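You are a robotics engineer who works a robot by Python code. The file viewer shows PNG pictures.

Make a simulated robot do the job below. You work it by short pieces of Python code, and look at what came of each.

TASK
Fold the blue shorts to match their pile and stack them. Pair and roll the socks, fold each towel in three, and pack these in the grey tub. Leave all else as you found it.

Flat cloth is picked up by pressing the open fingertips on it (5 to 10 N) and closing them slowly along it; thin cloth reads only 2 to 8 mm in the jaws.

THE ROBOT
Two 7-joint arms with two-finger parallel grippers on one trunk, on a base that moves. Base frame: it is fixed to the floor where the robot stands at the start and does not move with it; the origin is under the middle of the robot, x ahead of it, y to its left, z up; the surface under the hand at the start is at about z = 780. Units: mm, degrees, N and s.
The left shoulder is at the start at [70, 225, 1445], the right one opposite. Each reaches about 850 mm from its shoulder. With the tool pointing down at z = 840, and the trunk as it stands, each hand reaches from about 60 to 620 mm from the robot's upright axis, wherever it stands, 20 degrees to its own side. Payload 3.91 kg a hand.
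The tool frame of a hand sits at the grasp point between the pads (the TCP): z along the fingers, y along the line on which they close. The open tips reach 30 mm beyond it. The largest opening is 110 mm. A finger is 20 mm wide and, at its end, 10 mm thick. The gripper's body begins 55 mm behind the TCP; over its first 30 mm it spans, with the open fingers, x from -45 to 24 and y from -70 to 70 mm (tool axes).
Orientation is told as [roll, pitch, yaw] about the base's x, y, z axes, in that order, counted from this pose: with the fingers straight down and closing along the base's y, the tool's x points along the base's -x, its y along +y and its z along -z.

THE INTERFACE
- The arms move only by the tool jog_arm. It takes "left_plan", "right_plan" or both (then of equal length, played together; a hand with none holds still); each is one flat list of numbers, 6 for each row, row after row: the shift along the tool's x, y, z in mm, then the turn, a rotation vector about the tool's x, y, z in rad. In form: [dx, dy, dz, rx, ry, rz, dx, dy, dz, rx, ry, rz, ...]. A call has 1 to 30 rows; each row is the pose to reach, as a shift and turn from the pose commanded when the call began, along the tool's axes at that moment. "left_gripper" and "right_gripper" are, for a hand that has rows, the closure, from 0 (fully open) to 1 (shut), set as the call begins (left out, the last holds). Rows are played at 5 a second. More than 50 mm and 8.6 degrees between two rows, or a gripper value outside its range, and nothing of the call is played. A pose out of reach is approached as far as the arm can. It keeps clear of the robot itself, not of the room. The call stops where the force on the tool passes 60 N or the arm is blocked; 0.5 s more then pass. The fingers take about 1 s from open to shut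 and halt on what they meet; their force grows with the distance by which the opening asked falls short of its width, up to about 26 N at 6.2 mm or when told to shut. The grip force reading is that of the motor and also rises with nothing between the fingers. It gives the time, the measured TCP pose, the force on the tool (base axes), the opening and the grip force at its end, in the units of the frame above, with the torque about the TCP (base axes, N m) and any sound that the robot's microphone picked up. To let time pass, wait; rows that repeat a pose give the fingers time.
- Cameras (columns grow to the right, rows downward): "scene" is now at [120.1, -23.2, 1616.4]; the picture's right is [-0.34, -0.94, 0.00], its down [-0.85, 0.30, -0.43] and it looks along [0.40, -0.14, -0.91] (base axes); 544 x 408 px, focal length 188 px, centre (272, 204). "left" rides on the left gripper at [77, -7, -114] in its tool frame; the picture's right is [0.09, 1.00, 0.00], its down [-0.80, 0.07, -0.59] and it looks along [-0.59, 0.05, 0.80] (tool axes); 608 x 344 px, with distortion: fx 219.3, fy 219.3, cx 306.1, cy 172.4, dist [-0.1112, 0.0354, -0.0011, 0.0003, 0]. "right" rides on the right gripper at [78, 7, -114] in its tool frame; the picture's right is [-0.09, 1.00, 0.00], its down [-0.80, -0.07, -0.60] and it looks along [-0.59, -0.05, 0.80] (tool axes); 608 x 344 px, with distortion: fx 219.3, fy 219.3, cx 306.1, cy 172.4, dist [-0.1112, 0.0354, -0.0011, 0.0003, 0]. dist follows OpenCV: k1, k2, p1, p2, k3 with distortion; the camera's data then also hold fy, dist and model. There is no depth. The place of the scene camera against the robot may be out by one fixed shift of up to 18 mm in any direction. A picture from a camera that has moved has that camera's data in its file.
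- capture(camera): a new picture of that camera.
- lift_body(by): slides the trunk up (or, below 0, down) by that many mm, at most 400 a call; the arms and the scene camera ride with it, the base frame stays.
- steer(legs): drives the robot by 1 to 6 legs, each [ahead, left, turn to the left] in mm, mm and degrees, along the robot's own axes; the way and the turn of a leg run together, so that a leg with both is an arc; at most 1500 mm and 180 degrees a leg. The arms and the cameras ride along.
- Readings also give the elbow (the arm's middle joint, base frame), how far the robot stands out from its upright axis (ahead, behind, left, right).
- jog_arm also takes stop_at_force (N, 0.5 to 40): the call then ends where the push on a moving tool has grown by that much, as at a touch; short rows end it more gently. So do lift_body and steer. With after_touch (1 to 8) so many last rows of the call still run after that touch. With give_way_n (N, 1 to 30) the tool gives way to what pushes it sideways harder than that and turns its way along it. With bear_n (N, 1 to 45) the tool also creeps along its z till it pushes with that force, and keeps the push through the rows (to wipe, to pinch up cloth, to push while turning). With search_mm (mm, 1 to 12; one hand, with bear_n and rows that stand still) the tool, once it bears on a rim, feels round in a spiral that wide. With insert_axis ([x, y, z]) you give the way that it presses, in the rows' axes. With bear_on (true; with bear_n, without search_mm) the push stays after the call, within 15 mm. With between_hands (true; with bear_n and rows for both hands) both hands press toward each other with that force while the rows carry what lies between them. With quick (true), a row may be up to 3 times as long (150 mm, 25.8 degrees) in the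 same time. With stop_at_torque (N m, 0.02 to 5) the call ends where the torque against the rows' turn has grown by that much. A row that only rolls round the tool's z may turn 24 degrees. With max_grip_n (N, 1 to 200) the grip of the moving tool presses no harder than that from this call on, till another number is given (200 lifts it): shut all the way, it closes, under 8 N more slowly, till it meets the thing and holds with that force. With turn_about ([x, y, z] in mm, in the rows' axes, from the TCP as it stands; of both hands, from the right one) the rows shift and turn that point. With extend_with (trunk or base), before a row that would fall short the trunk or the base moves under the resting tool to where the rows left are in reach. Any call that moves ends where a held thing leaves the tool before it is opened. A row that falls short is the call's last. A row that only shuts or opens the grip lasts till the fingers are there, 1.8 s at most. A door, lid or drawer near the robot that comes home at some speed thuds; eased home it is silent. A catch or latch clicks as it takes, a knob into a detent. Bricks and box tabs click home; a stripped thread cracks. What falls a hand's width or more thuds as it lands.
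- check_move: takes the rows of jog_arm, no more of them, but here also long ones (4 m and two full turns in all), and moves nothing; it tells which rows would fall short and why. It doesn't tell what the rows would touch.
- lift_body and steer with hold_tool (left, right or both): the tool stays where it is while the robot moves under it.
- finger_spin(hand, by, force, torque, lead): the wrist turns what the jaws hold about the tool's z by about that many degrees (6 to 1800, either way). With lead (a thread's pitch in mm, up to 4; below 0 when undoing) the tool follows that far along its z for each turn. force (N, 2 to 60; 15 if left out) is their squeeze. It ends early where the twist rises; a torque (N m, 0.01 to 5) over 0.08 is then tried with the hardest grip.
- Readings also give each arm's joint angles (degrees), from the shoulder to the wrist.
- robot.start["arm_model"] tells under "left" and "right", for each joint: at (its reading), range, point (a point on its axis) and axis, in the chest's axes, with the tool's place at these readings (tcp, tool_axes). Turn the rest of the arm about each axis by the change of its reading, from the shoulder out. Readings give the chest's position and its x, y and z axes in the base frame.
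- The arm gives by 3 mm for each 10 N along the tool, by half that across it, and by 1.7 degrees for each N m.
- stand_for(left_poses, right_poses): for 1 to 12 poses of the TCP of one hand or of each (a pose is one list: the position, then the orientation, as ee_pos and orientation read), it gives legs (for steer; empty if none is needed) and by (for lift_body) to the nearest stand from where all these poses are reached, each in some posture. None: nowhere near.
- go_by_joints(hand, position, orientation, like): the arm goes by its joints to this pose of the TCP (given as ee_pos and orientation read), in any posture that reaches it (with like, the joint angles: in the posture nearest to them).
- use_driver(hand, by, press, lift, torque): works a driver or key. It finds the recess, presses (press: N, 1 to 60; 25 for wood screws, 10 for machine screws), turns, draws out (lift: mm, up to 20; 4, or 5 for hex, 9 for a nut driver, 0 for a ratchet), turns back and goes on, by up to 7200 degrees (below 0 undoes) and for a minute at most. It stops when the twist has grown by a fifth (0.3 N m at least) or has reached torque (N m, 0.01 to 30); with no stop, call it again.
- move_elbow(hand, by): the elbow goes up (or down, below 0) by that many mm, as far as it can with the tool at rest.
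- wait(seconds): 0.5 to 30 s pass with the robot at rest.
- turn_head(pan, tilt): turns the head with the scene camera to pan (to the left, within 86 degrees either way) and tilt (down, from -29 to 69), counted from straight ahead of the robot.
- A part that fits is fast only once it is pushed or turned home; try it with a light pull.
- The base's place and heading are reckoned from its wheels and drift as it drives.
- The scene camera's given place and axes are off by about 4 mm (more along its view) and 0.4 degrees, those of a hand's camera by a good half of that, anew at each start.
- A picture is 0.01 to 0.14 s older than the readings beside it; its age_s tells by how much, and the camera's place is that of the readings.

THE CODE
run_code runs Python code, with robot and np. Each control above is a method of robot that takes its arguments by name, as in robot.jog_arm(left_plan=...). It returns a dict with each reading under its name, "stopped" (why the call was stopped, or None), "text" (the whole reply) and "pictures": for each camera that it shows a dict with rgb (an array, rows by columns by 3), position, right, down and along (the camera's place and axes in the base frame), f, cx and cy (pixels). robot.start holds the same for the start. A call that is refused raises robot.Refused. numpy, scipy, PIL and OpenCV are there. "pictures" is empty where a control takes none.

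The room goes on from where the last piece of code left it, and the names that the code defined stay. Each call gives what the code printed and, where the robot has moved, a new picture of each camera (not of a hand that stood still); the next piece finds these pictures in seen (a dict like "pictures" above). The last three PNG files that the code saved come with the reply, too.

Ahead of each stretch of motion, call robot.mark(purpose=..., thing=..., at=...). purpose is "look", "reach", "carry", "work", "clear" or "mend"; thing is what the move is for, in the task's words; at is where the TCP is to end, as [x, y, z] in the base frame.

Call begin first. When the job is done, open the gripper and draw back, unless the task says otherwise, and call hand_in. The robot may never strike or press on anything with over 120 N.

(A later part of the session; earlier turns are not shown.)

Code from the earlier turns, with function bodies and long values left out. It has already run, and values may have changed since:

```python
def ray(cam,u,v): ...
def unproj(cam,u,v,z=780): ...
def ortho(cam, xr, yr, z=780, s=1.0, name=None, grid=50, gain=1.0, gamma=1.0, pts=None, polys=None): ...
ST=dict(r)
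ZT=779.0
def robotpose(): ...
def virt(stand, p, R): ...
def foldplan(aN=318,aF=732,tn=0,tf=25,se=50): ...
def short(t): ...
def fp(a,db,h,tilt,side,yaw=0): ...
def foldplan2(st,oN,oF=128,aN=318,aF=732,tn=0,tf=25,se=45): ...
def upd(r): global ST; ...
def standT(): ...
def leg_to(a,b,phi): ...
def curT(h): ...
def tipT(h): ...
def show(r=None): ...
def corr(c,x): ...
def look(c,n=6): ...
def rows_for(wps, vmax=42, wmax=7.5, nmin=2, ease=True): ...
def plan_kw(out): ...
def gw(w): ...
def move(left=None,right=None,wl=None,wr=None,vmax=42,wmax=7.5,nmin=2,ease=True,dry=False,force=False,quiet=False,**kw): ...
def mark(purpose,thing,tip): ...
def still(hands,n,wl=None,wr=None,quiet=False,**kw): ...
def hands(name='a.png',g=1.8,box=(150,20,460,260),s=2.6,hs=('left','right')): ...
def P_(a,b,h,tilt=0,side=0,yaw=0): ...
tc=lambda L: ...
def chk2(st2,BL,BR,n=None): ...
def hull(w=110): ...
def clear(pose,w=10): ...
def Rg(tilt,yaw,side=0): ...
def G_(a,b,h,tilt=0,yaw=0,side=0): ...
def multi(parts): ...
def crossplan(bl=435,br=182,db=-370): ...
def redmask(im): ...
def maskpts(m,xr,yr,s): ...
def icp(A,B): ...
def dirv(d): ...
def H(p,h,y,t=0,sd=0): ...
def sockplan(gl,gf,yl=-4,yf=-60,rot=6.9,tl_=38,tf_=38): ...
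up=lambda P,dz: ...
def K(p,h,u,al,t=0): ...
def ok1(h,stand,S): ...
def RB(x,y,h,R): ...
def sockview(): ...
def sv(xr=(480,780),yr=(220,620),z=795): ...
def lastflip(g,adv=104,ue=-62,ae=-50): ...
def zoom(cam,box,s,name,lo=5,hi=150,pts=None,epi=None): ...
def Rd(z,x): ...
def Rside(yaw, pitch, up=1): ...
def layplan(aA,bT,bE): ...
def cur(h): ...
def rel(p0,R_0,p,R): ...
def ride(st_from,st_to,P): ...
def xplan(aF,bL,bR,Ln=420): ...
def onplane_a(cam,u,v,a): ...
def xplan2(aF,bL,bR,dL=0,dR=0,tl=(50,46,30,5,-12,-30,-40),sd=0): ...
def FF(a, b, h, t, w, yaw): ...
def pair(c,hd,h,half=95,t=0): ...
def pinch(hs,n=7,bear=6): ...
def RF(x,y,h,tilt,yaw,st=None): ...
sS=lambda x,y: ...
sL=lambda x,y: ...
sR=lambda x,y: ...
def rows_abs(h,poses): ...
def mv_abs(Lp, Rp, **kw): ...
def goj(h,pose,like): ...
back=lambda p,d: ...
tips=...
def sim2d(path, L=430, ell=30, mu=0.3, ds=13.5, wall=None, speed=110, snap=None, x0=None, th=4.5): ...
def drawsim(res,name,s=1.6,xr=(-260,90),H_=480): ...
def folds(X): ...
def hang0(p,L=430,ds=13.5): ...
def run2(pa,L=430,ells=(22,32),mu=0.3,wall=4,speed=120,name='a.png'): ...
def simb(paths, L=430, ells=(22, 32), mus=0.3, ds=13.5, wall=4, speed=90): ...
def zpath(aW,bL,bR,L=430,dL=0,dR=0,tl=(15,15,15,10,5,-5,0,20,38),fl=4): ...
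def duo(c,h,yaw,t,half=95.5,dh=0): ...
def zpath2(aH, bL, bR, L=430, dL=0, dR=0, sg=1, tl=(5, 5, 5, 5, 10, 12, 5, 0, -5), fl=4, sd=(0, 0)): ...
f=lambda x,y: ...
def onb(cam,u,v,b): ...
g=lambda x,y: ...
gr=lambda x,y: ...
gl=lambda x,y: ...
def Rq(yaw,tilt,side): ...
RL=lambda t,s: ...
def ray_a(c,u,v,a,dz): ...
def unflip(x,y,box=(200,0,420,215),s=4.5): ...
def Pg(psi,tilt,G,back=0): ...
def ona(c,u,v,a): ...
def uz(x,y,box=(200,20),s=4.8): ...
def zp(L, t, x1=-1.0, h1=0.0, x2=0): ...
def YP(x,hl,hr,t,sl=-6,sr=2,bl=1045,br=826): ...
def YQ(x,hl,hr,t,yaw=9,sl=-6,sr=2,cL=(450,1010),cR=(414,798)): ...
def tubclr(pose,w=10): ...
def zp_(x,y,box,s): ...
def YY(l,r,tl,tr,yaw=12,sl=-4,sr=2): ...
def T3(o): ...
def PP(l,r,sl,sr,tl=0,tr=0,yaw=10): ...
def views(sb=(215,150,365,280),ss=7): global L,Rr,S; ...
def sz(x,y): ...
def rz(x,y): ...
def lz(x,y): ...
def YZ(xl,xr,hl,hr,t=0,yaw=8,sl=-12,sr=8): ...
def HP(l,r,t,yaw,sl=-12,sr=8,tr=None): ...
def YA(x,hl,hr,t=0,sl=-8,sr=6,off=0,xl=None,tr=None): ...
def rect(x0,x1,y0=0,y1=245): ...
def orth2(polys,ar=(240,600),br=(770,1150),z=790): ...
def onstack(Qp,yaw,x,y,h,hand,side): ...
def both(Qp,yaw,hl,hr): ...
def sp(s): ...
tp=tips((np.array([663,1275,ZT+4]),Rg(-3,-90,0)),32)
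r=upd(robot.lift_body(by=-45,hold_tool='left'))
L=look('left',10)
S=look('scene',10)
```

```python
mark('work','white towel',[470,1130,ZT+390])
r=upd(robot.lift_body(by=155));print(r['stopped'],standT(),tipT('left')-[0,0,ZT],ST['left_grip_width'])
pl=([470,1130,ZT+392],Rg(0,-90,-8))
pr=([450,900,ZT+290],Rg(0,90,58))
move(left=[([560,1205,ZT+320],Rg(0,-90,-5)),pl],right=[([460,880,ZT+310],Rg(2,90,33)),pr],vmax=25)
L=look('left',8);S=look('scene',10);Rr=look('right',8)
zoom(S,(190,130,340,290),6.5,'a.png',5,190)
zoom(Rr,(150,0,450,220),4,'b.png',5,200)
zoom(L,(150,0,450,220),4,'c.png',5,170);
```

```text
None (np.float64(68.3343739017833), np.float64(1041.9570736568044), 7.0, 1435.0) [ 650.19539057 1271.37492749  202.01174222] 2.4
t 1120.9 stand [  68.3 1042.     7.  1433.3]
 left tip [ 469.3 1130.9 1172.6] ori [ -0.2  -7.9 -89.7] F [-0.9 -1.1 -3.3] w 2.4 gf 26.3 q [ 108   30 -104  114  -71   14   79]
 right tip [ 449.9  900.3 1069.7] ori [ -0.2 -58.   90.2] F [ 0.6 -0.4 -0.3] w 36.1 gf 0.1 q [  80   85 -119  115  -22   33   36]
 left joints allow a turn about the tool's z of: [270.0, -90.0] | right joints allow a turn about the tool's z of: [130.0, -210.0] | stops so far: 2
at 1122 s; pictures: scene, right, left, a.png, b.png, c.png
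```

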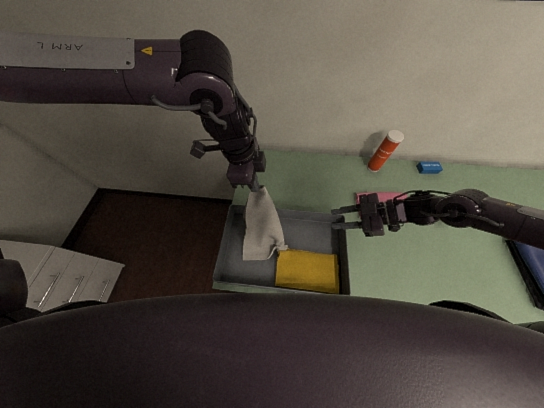

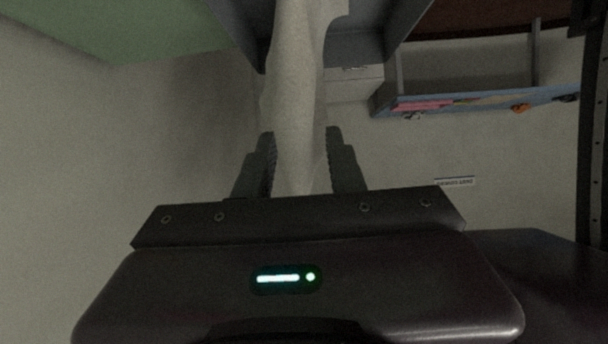

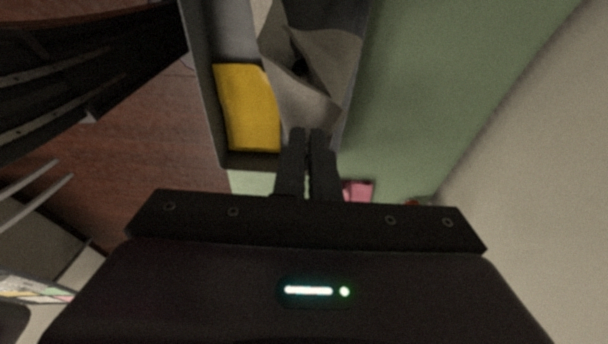

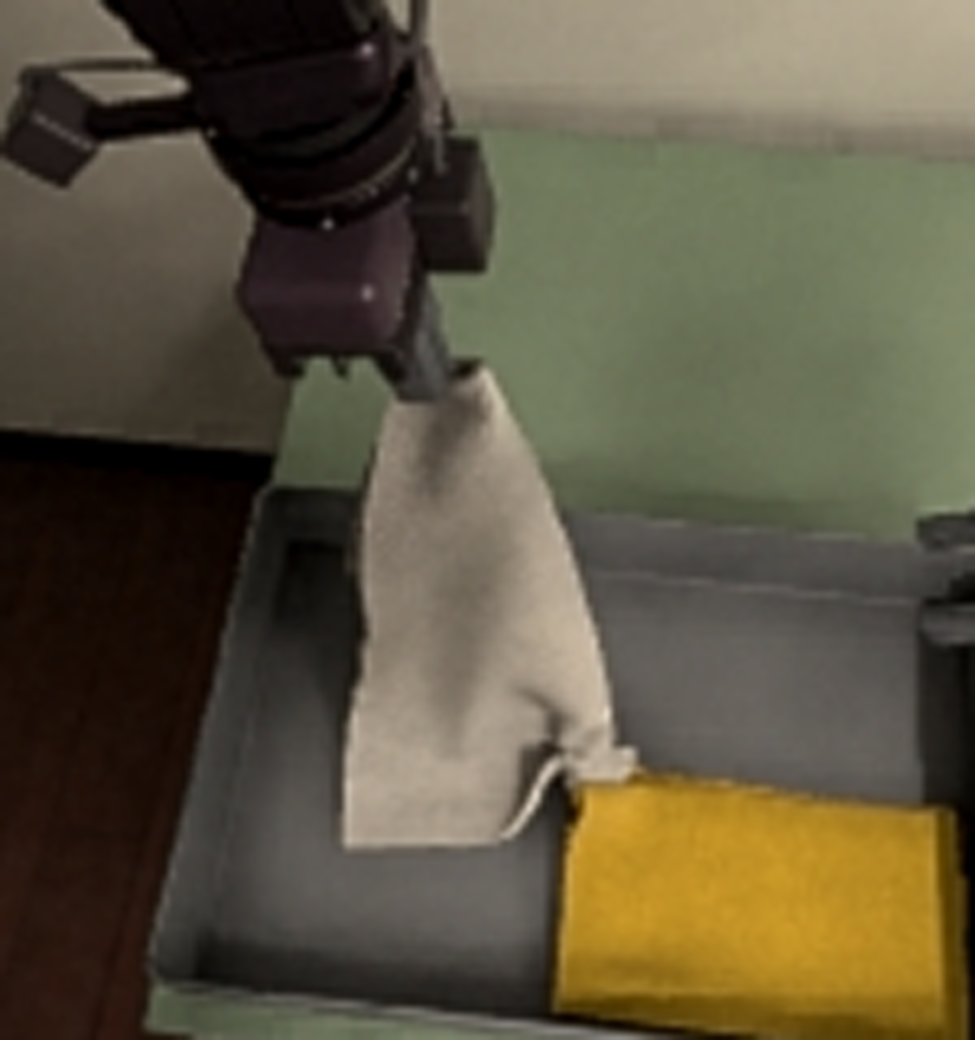

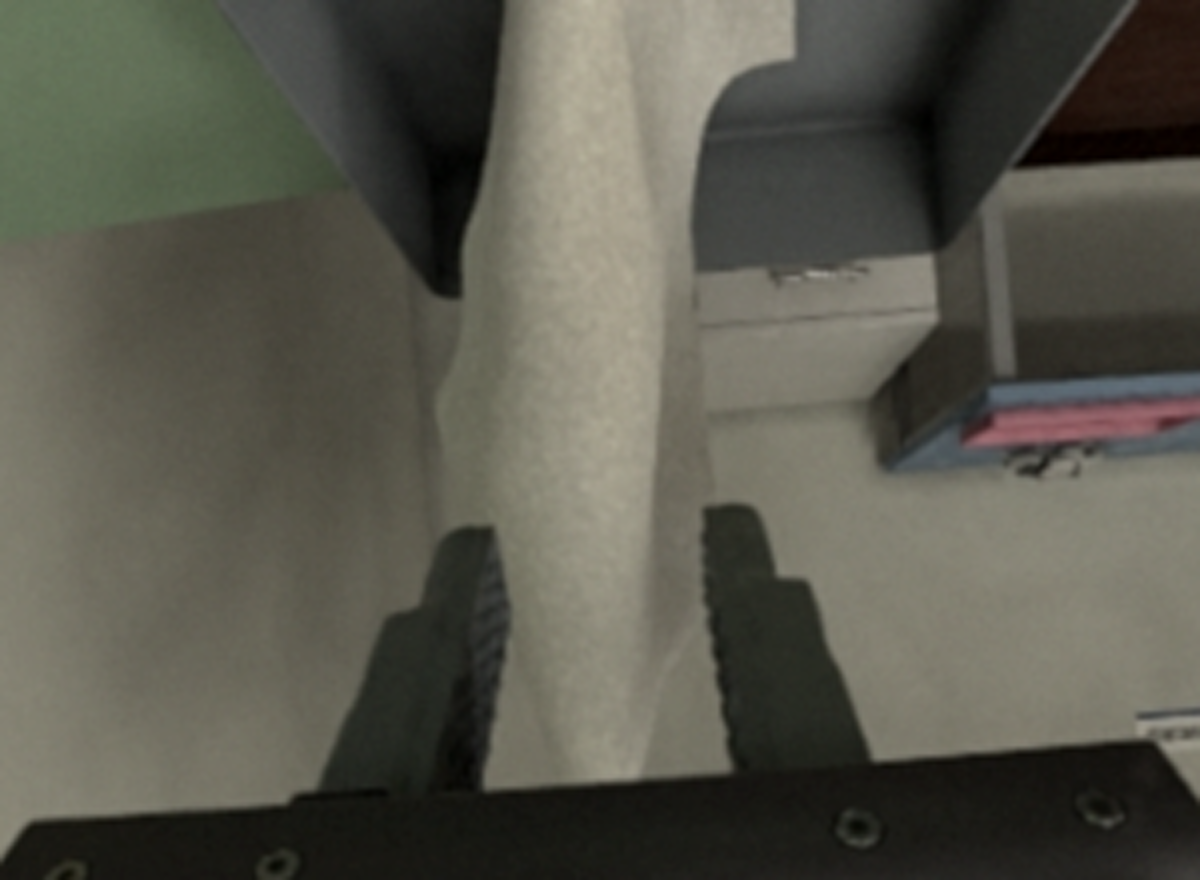

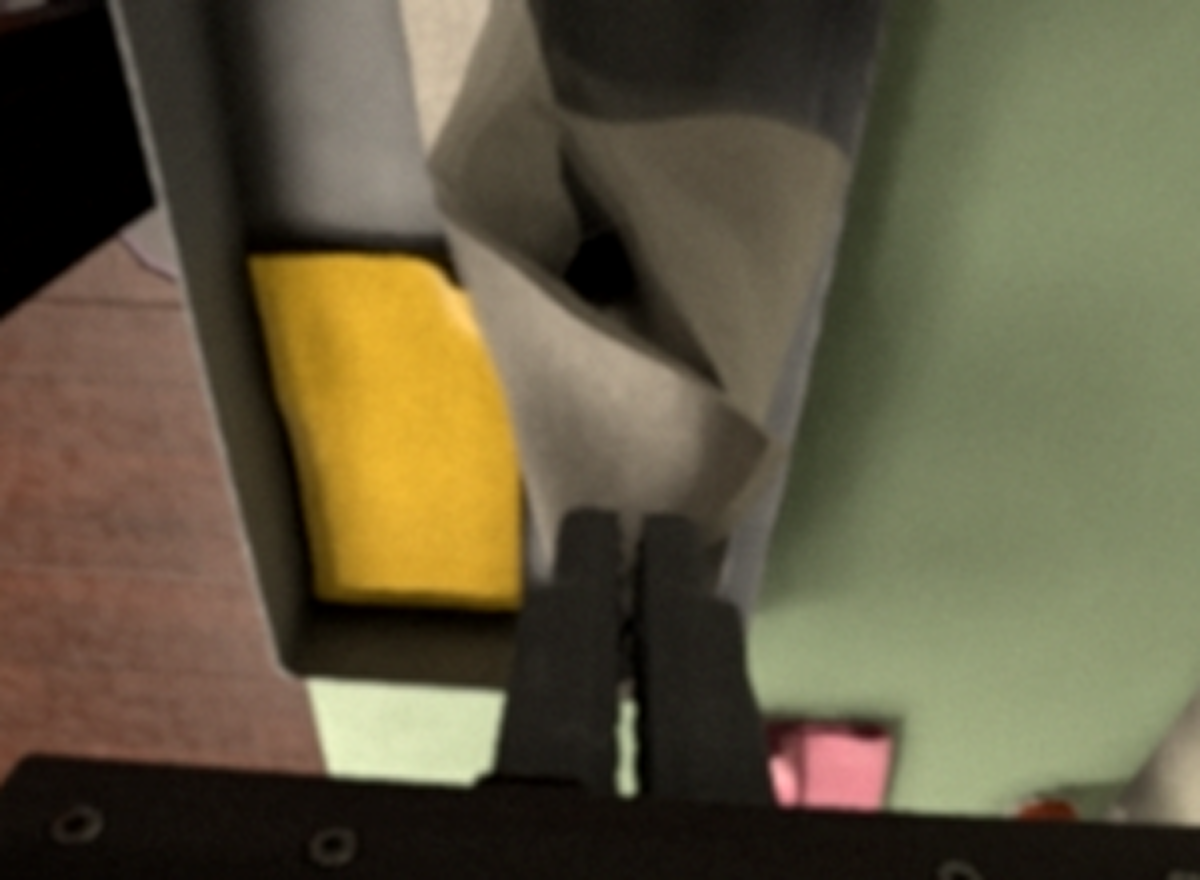

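```python
L=look('left',16);Rr=look('right',16)
def z4(x,y): return 150+x/4-.5,y/4-.5
zs=[ZT+h for h in (300,260,220,180,140,100)]
zoom(Rr,(230,0,360,200),5.5,'a.png',30,170,epi=[(L,*z4(850,165),zs),(L,*z4(565,118),zs)])
zoom(L,(240,0,380,150),7,'b.png',20,130)
for p in [(850,165),(565,118),(740,115)]:
    print([tuple(np.round(unproj(L,*z4(*p),z)-[0,0,ZT]).astype(int).tolist()) for z in zs])
```

```text
[(514, 1183, 300), (523, 1175, 260), (533, 1167, 220), (542, 1159, 180), (551, 1152, 140), (560, 1144, 100)]
[(448, 1186, 300), (445, 1179, 260), (443, 1171, 220), (440, 1164, 180), (438, 1157, 140), (435, 1149, 100)]
[(487, 1190, 300), (492, 1184, 260), (496, 1177, 220), (500, 1171, 180), (505, 1164, 140), (509, 1158, 100)]
at 1122 s; pictures: a.png, b.png
```

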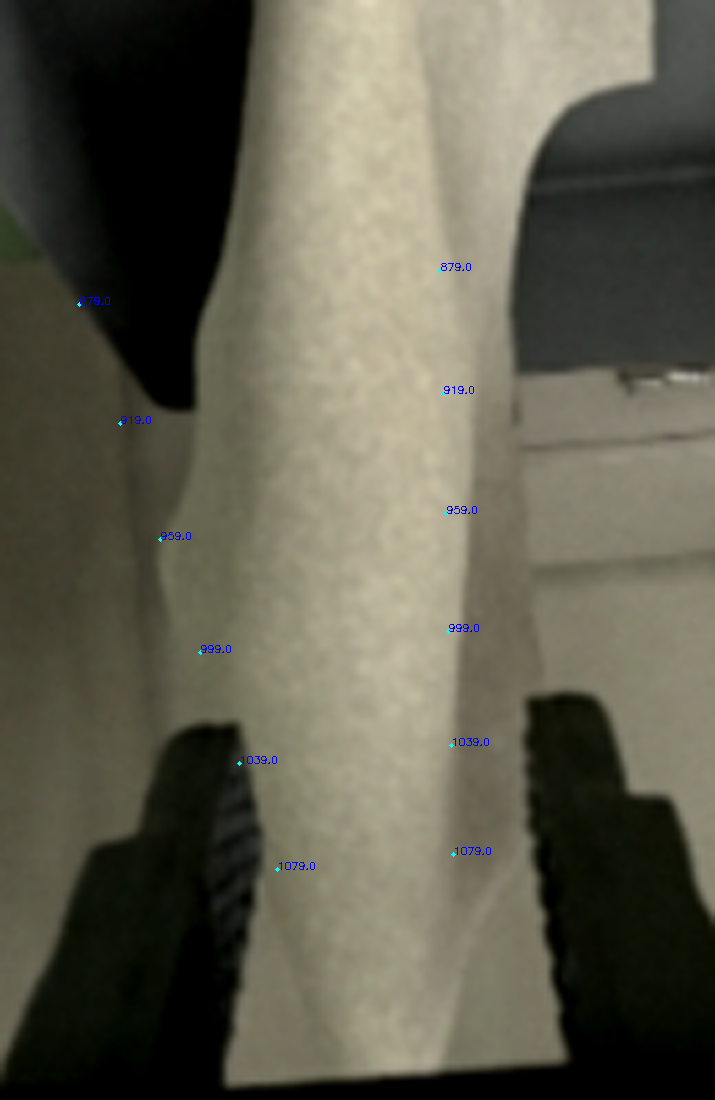

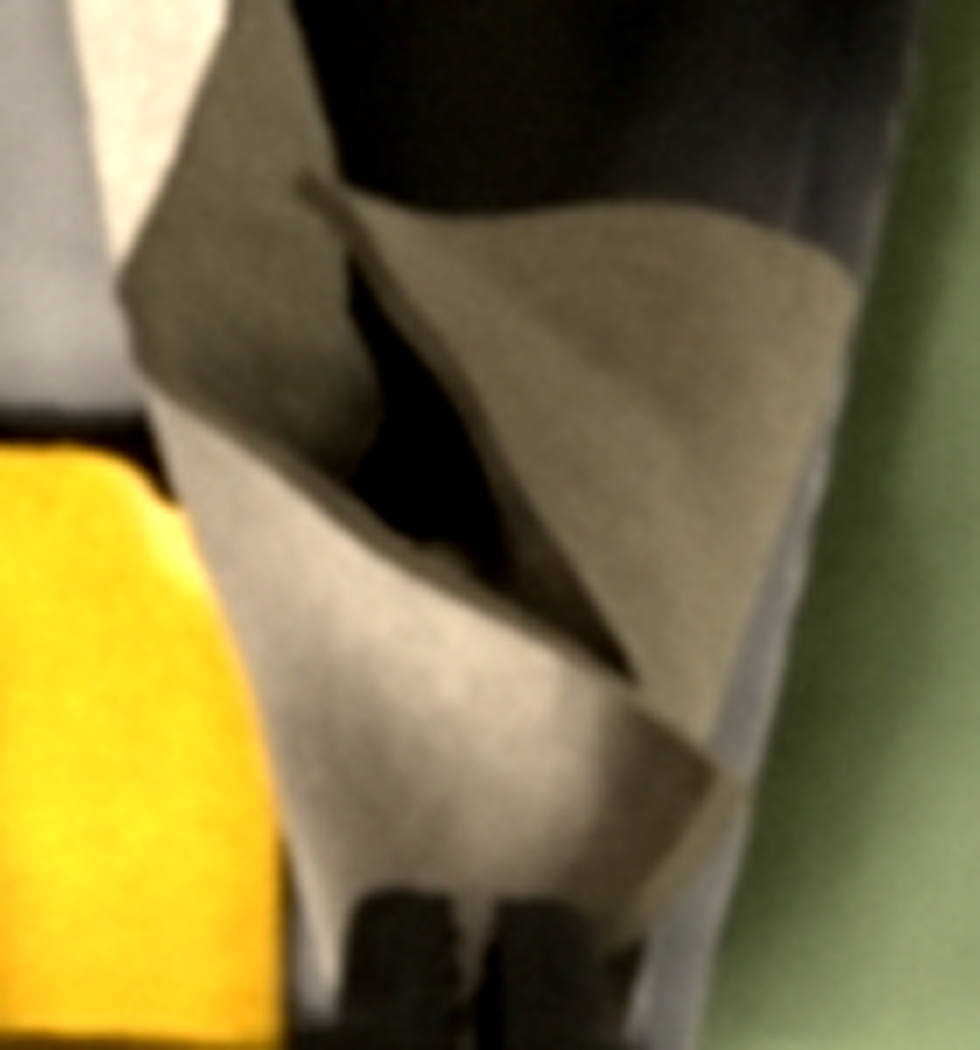

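```python
mark('work','white towel',[468,1120,ZT+398])
Wl=[([468,1126,ZT+395],Rg(0,-150,-8)),([468,1120,ZT+398],Rg(0,-210,-8))]
Wr=[([450,915,ZT+270],Rg(0,90,62)),([450,930,ZT+250],Rg(0,90,66))]
move(left=Wl,right=Wr,vmax=25,wmax=7.5)
def views3():
    global L,S,Rr
    L=look('left',10);S=look('scene',10);Rr=look('right',10)
    zoom(S,(190,130,340,290),6.5,'a.png',5,190)
    zoom(Rr,(150,0,450,220),4,'b.png',20,180)
    zoom(L,(150,0,450,220),4,'c.png',5,170)
views3()
```

```text
t 1126.9 stand [  68.3 1042.     7.  1434.1]
 left tip [ 468.6 1120.8 1176.9] ori [  6.9   4.2 150. ] F [ 0.6 -0.8 -1.5] w 2.2 gf 26.0 q [ 118   26 -115  115  -60   19  -37]
 right tip [ 449.7  929.5 1028.6] ori [ -0.5 -65.8  90.3] F [ 0.5 -2.5  1.3] w 36.1 gf 0.0 q [  68   75 -121  106   -3   38   39]
 left joints allow a turn about the tool's z of: [150.0, -210.0] | right joints allow a turn about the tool's z of: [130.0, -220.0] | stops so far: 2
at 1127 s; pictures: scene, right, left, a.png, b.png, c.png
```

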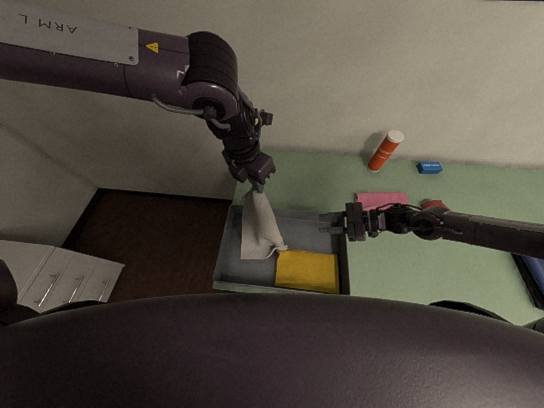

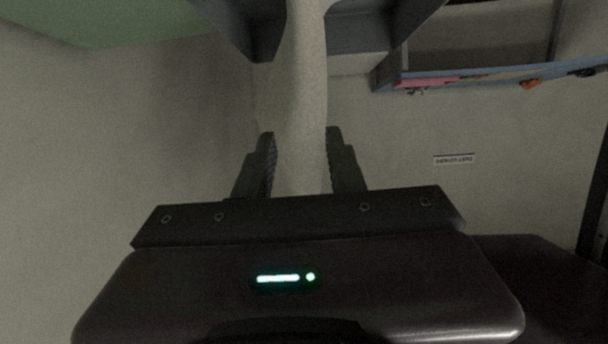

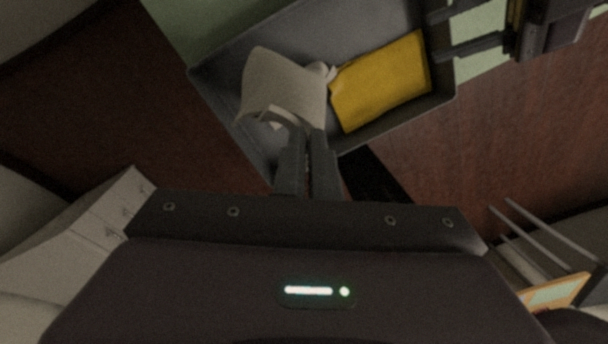

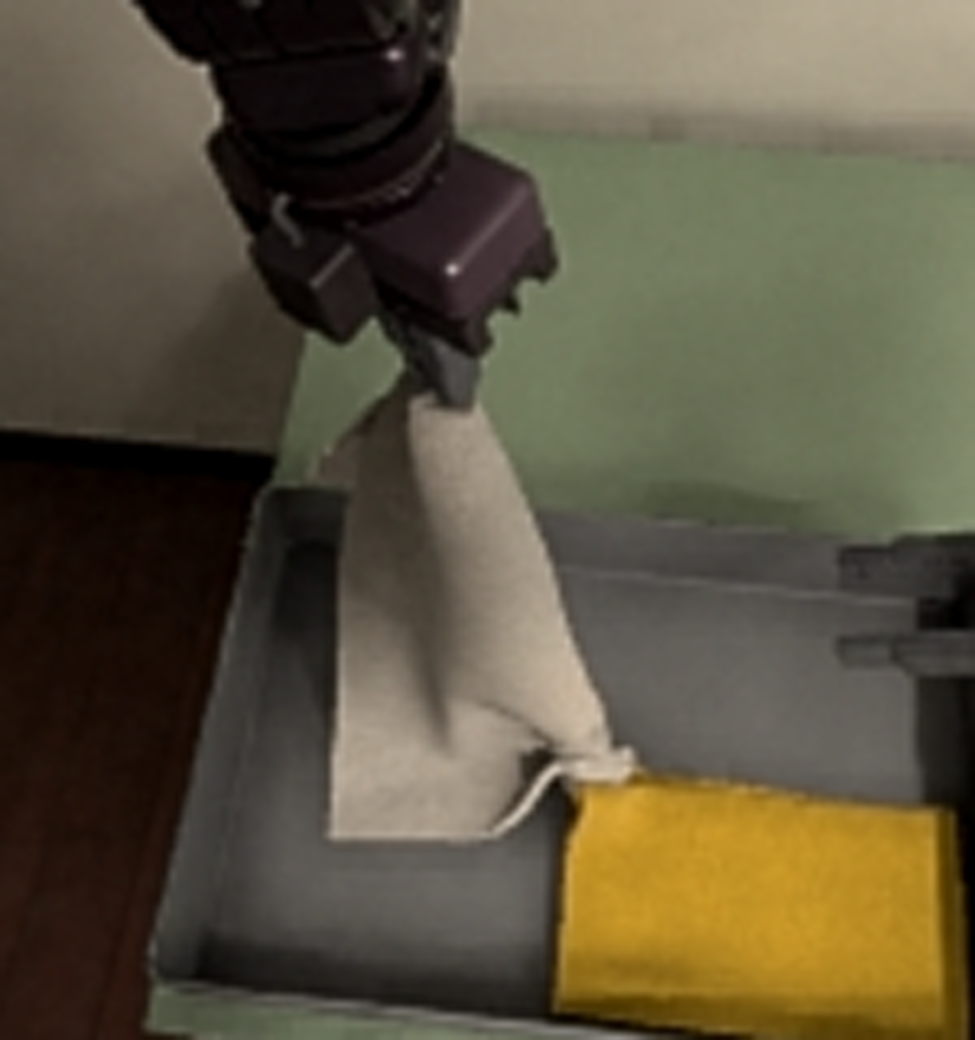

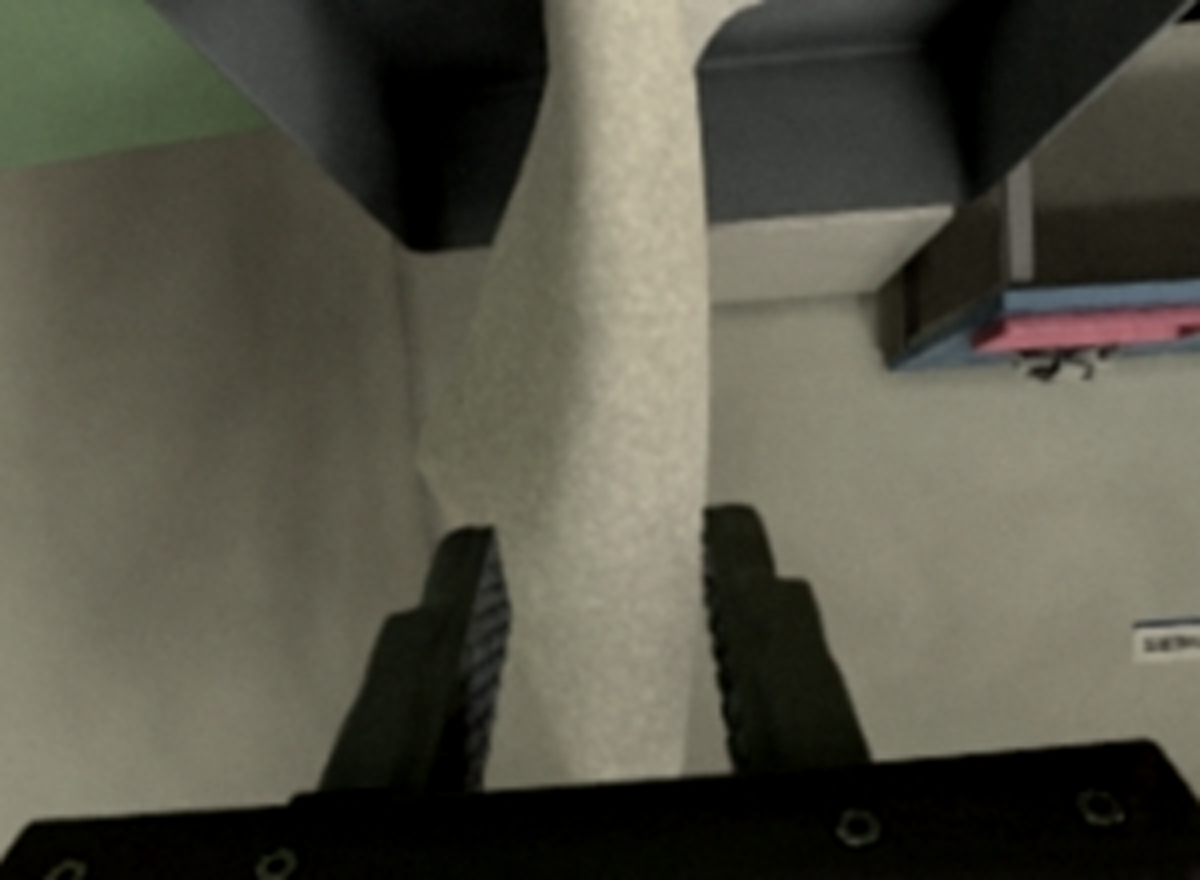

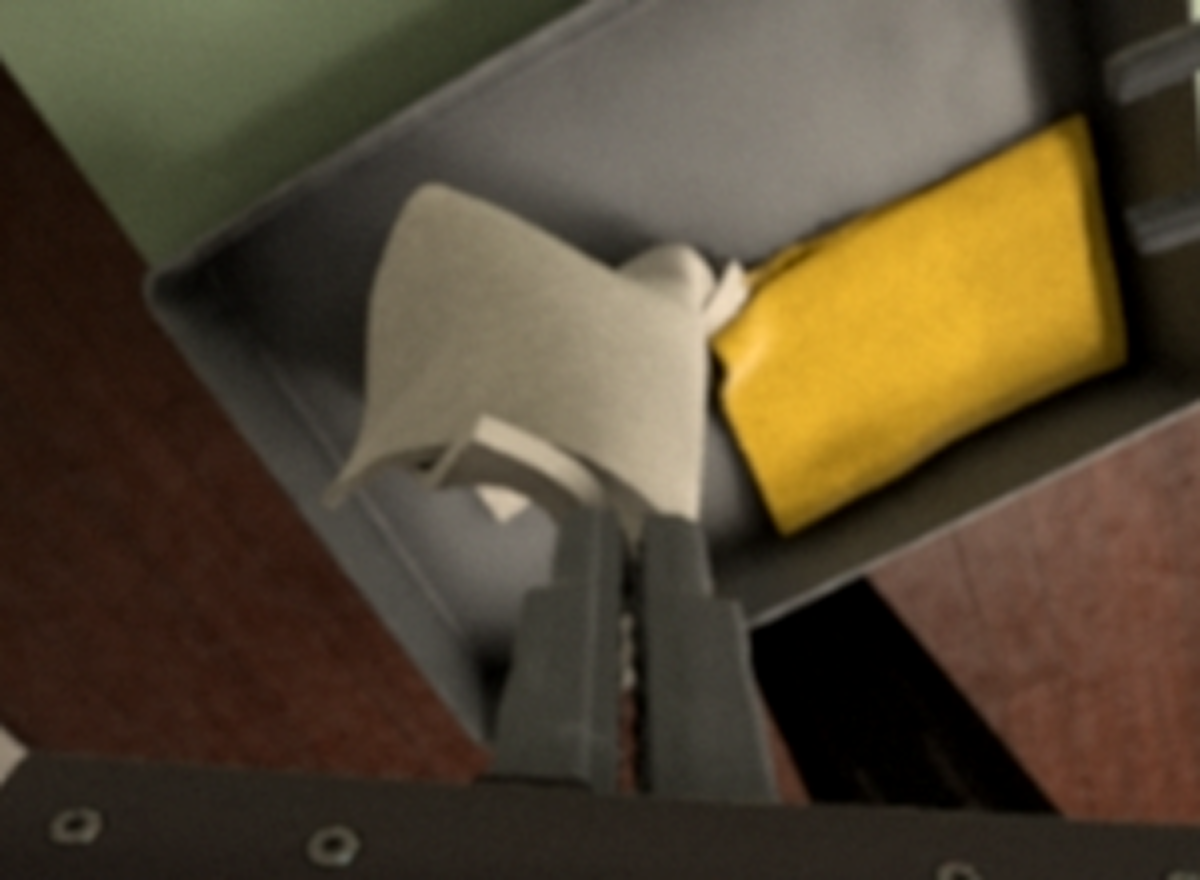

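```python
Wl=[([560,1085,ZT+385],Rg(4,-150,-10)),([640,1030,ZT+350],Rg(10,-100,-16)),([700,960,ZT+290],Rg(16,-90,-22))]
Wr=[([455,870,ZT+280],Rg(0,90,45)),([470,800,ZT+300],Rg(2,90,25)),([500,740,ZT+310],Rg(4,90,8))]
mark('work','white towel',Wl[-1][0])
move(left=Wl,right=Wr,vmax=25,wmax=7.5)
L=look('left',10);S=look('scene',10);Rr=look('right',10)
zoom(S,(210,120,370,300),6,'a.png',5,190)
zoom(L,(100,0,450,220),3.4,'b.png',5,170);
```

```text
t 1132.2 stand [  68.3 1042.     7.  1437.4]
 left tip [ 700.2  960.  1069.6] ori [ 17.1 -21.  -96.4] F [-0.7 -2.7 -2.4] w 2.2 gf 25.9 q [  85   -6 -105   48  -48    8   49]
 right tip [ 500.5  740.1 1088.4] ori [-3.6 -8.3 90.8] F [-0.1  1.3 -2.8] w 36.1 gf 0.1 q [  93   84 -104  116  -72   -1   38]
 left joints allow a turn about the tool's z of: [260.0, -190.0] | right joints allow a turn about the tool's z of: [130.0, -210.0] | stops so far: 2
at 1133 s; pictures: scene, right, left, a.png, b.png
```

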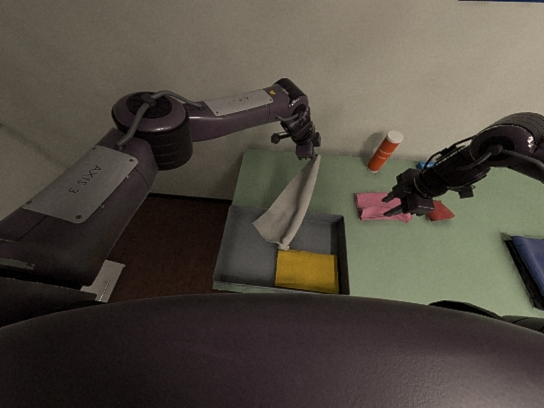

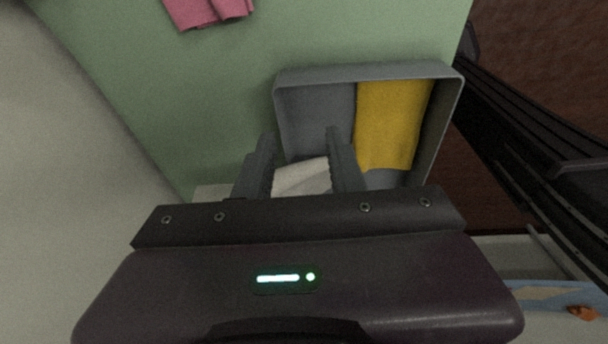

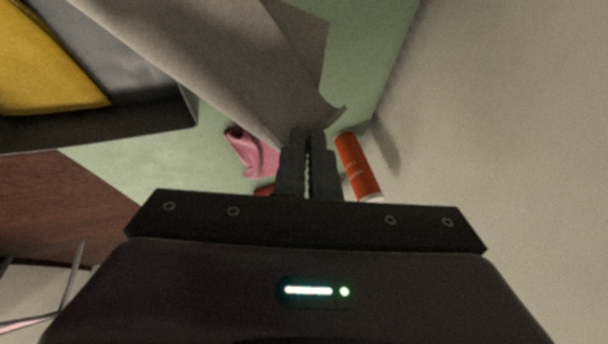

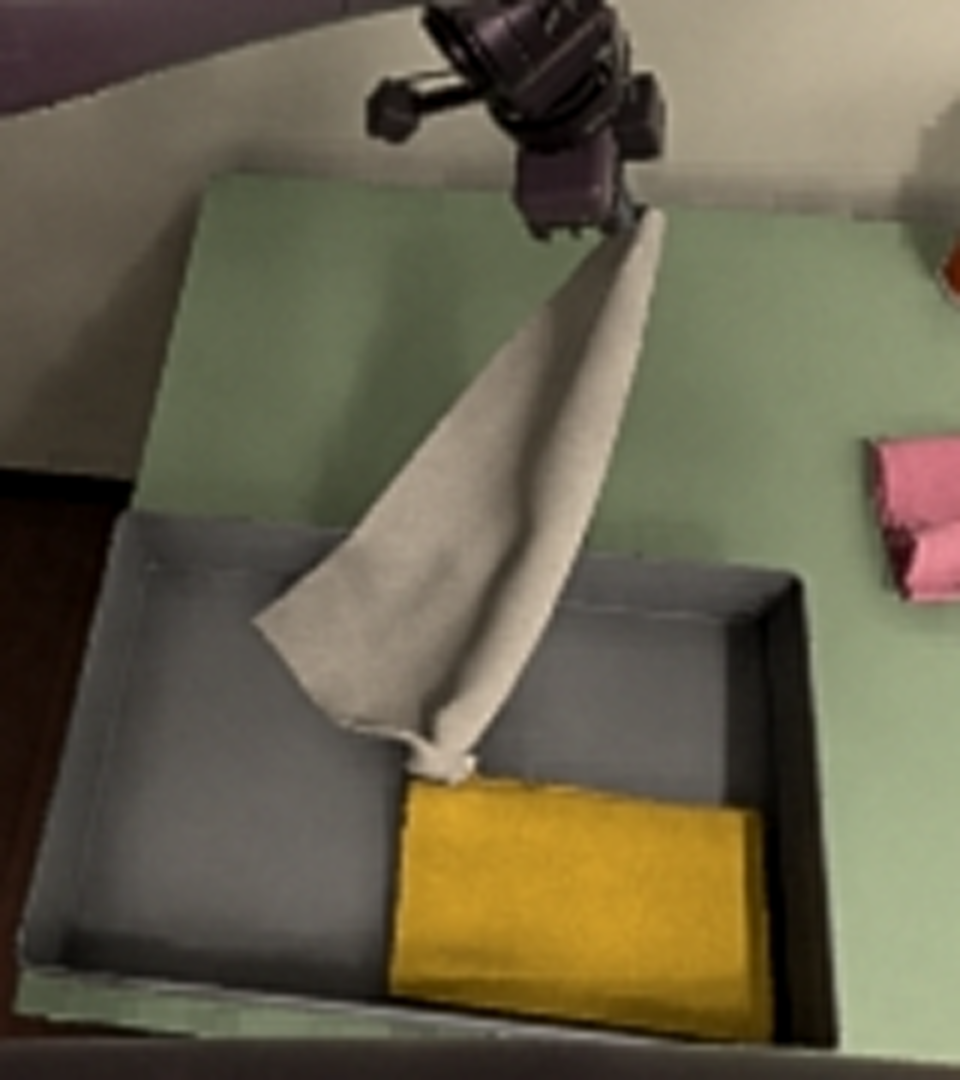

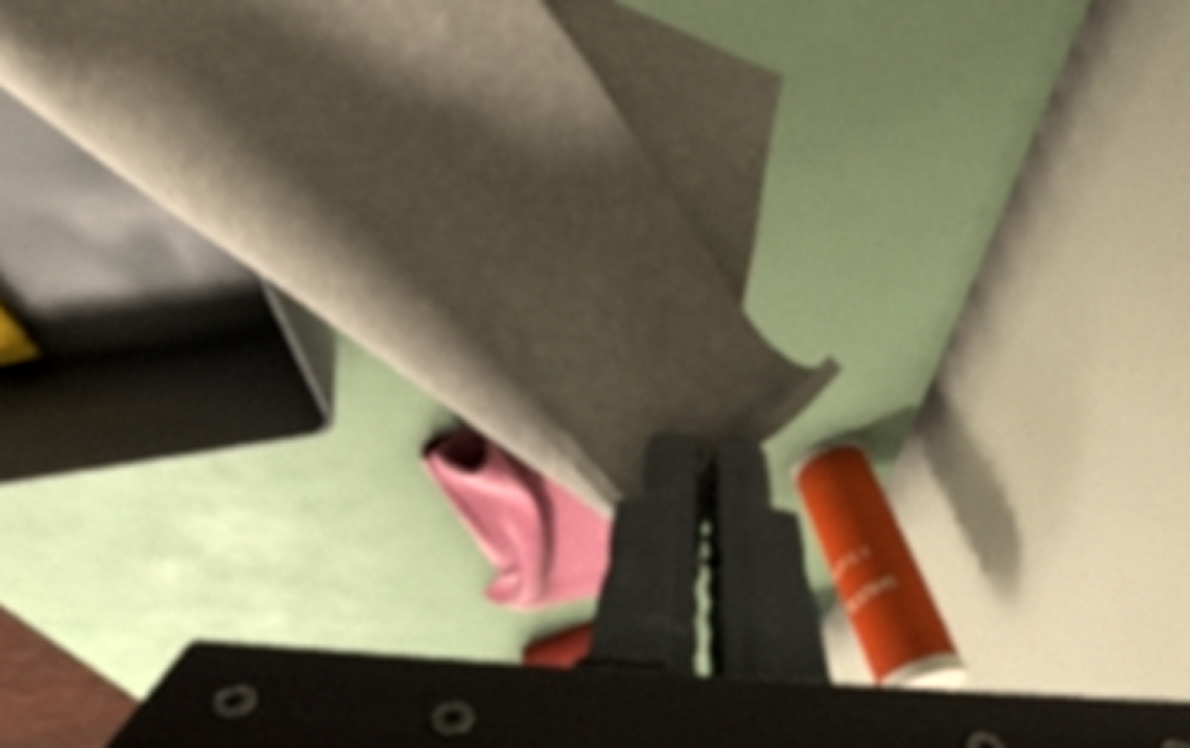

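```python
d=ray(L,100+780/3.4-.5,78/3.4-.5);t0=tipT('left')
for t in range(300,420,20):
    p=L['position']+t*d;print(t,np.round(p-[0,0,ZT]),round(np.linalg.norm(p-t0)))
for b,s,t in ((900,-35,20),(915,-32,22),(930,-30,22)):
    print(b,end=' ');move(left=[([690,b,ZT+260],Rg(t,-90,s)),([690,b,ZT+212],Rg(t,-90,s))],dry=True)
```

```text
300 [766. 972. 131.] 173
320 [773. 964. 113.] 192
340 [779. 956.  96.] 210
360 [786. 949.  79.] 229
380 [793. 941.  62.] 248
400 [799. 934.  44.] 267
900 rows 4 every row is in reach
915 rows 4 every row is in reach
930 rows 4 every row is in reach
at 1133 s; pictures: scene
```

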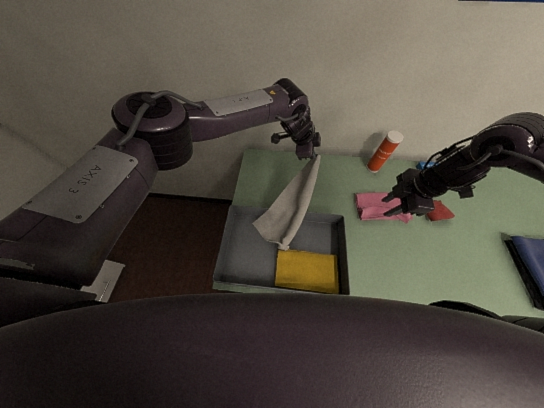

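```python
move(left=[([632,935,ZT+232],Rg(12,-90,-26))],vmax=16)
def v4(sb=(210,120,370,300),s=6):
    global L,S
    L=look('left',10);S=look('scene',10)
    zoom(S,sb,s,'a.png',5,190);zoom(L,(100,0,450,220),3.4,'b.png',5,170)
v4()
```

```text
t 1134.5 stand [  68.3 1042.     7.  1437.4]
 left tip [ 632.2  934.3 1010.2] ori [ 13.6 -25.8 -95.7] F [ 0.3 -1.4 -2.1] w 2.2 gf 26.0 q [  76   -2 -104   59  -43    2   51]
 right tip [ 500.8  739.9 1088.4] ori [-3.6 -8.3 90.7] F [-0.1  1.3 -2.8] w 36.1 gf 0.1 q [  93   84 -104  116  -72   -1   38]
 left joints allow a turn about the tool's z of: [260.0, -180.0] | stops so far: 2
at 1136 s; pictures: scene, left, a.png, b.png
```

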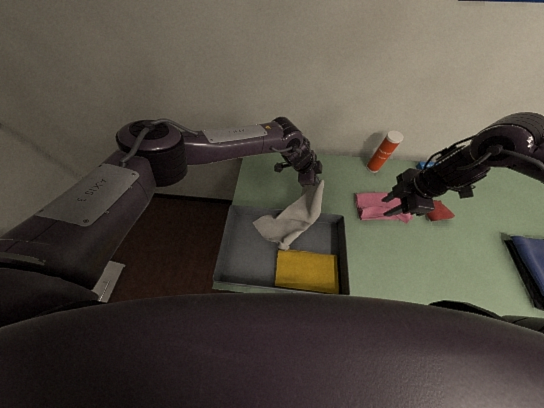

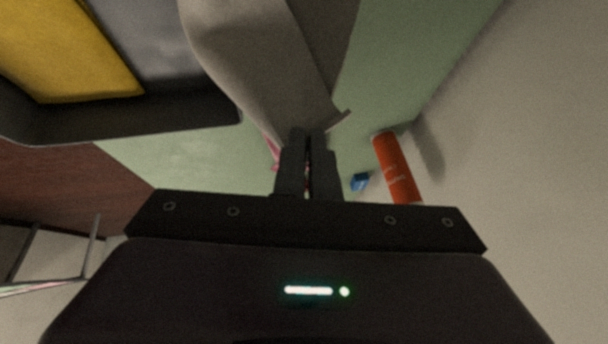

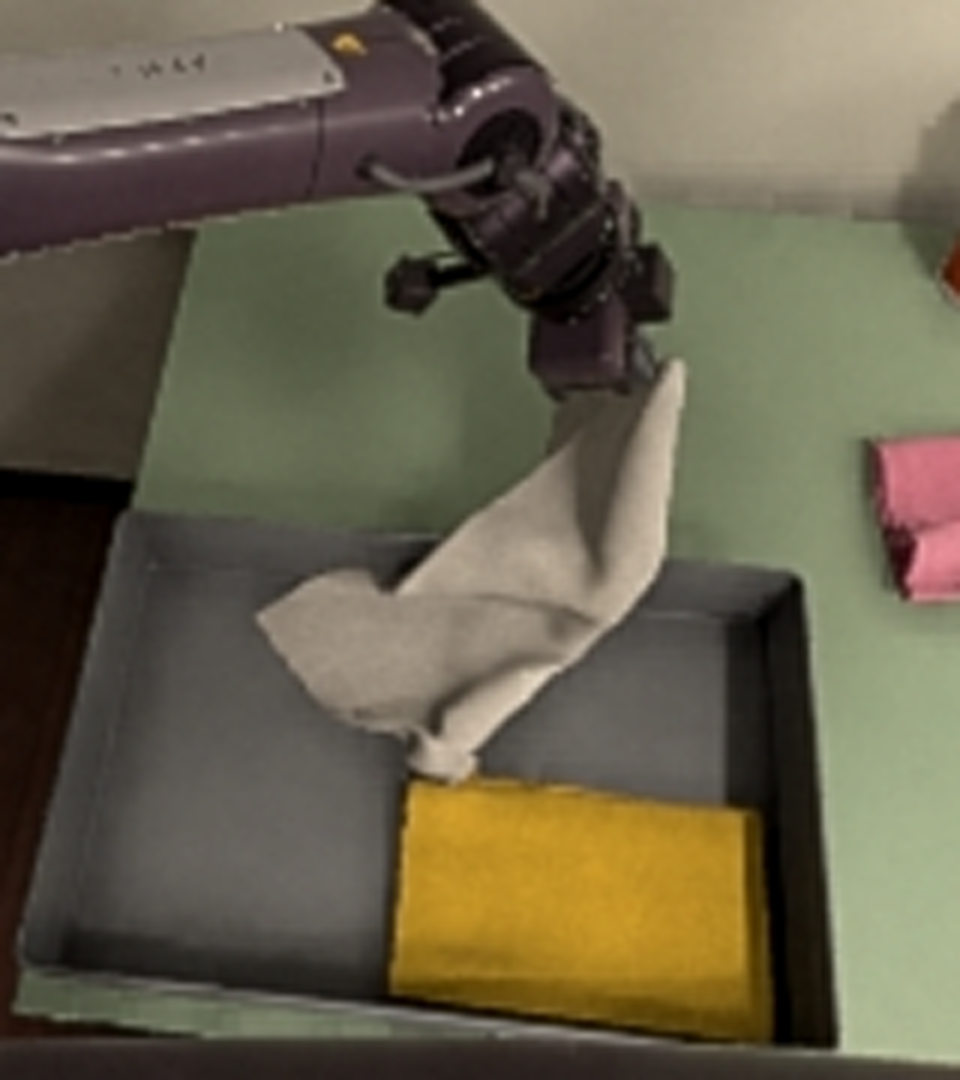

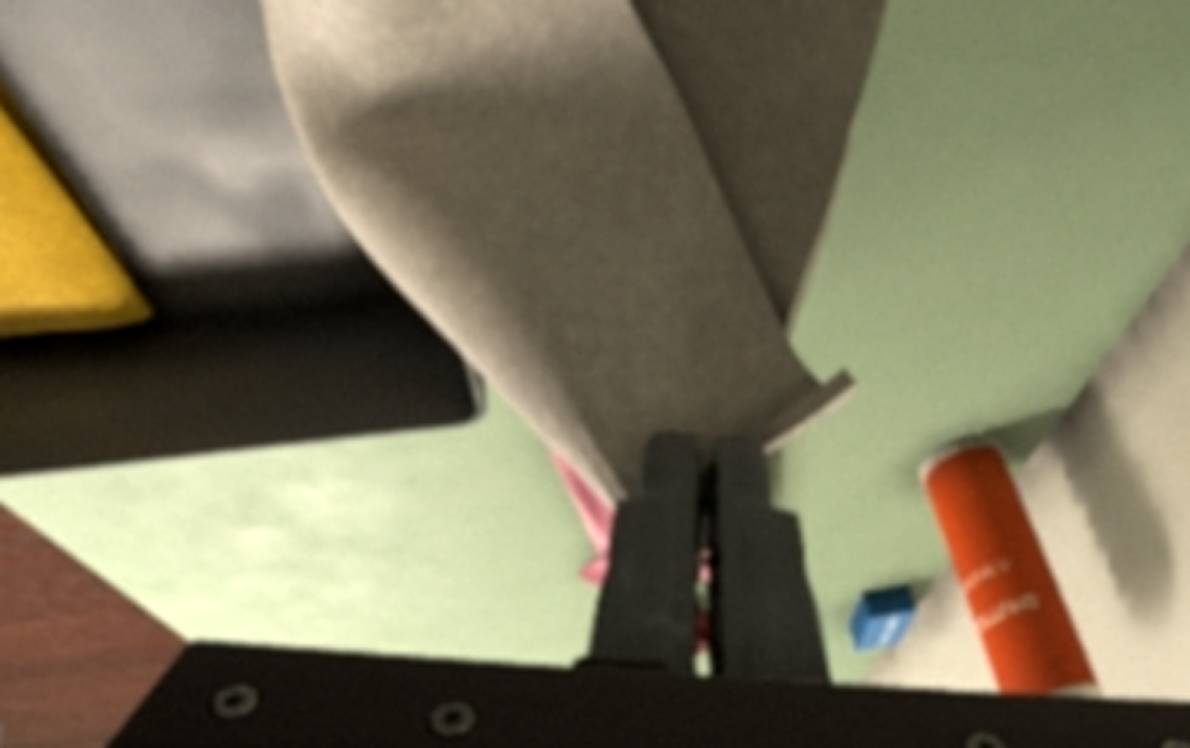

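```python
W=[([636,975,ZT+198],Rg(12,-90,-22)),([645,1065,ZT+165],Rg(12,-90,-18)),([655,1135,ZT+105],Rg(14,-90,-14))]
mark('work','white towel',W[-1][0])
move(left=W,vmax=16)
v4()
```

```text
t 1139.6 stand [  68.3 1042.     7.  1433.9]
 left tip [ 655.3 1134.9  885. ] ori [ 14.3 -13.2 -93.7] F [ 0.6 -2.2 -1.9] w 2.2 gf 26.3 q [  71    9 -116   51  -36    4   40]
 right tip [ 500.8  739.8 1088.4] ori [-3.6 -8.3 90.8] F [ 0.3  0.4 -2.1] w 36.1 gf 0.1 q [  93   84 -104  116  -72    0   38]
 left joints allow a turn about the tool's z of: [230.0, -240.0] | stops so far: 2
at 1140 s; pictures: scene, left, a.png, b.png
```

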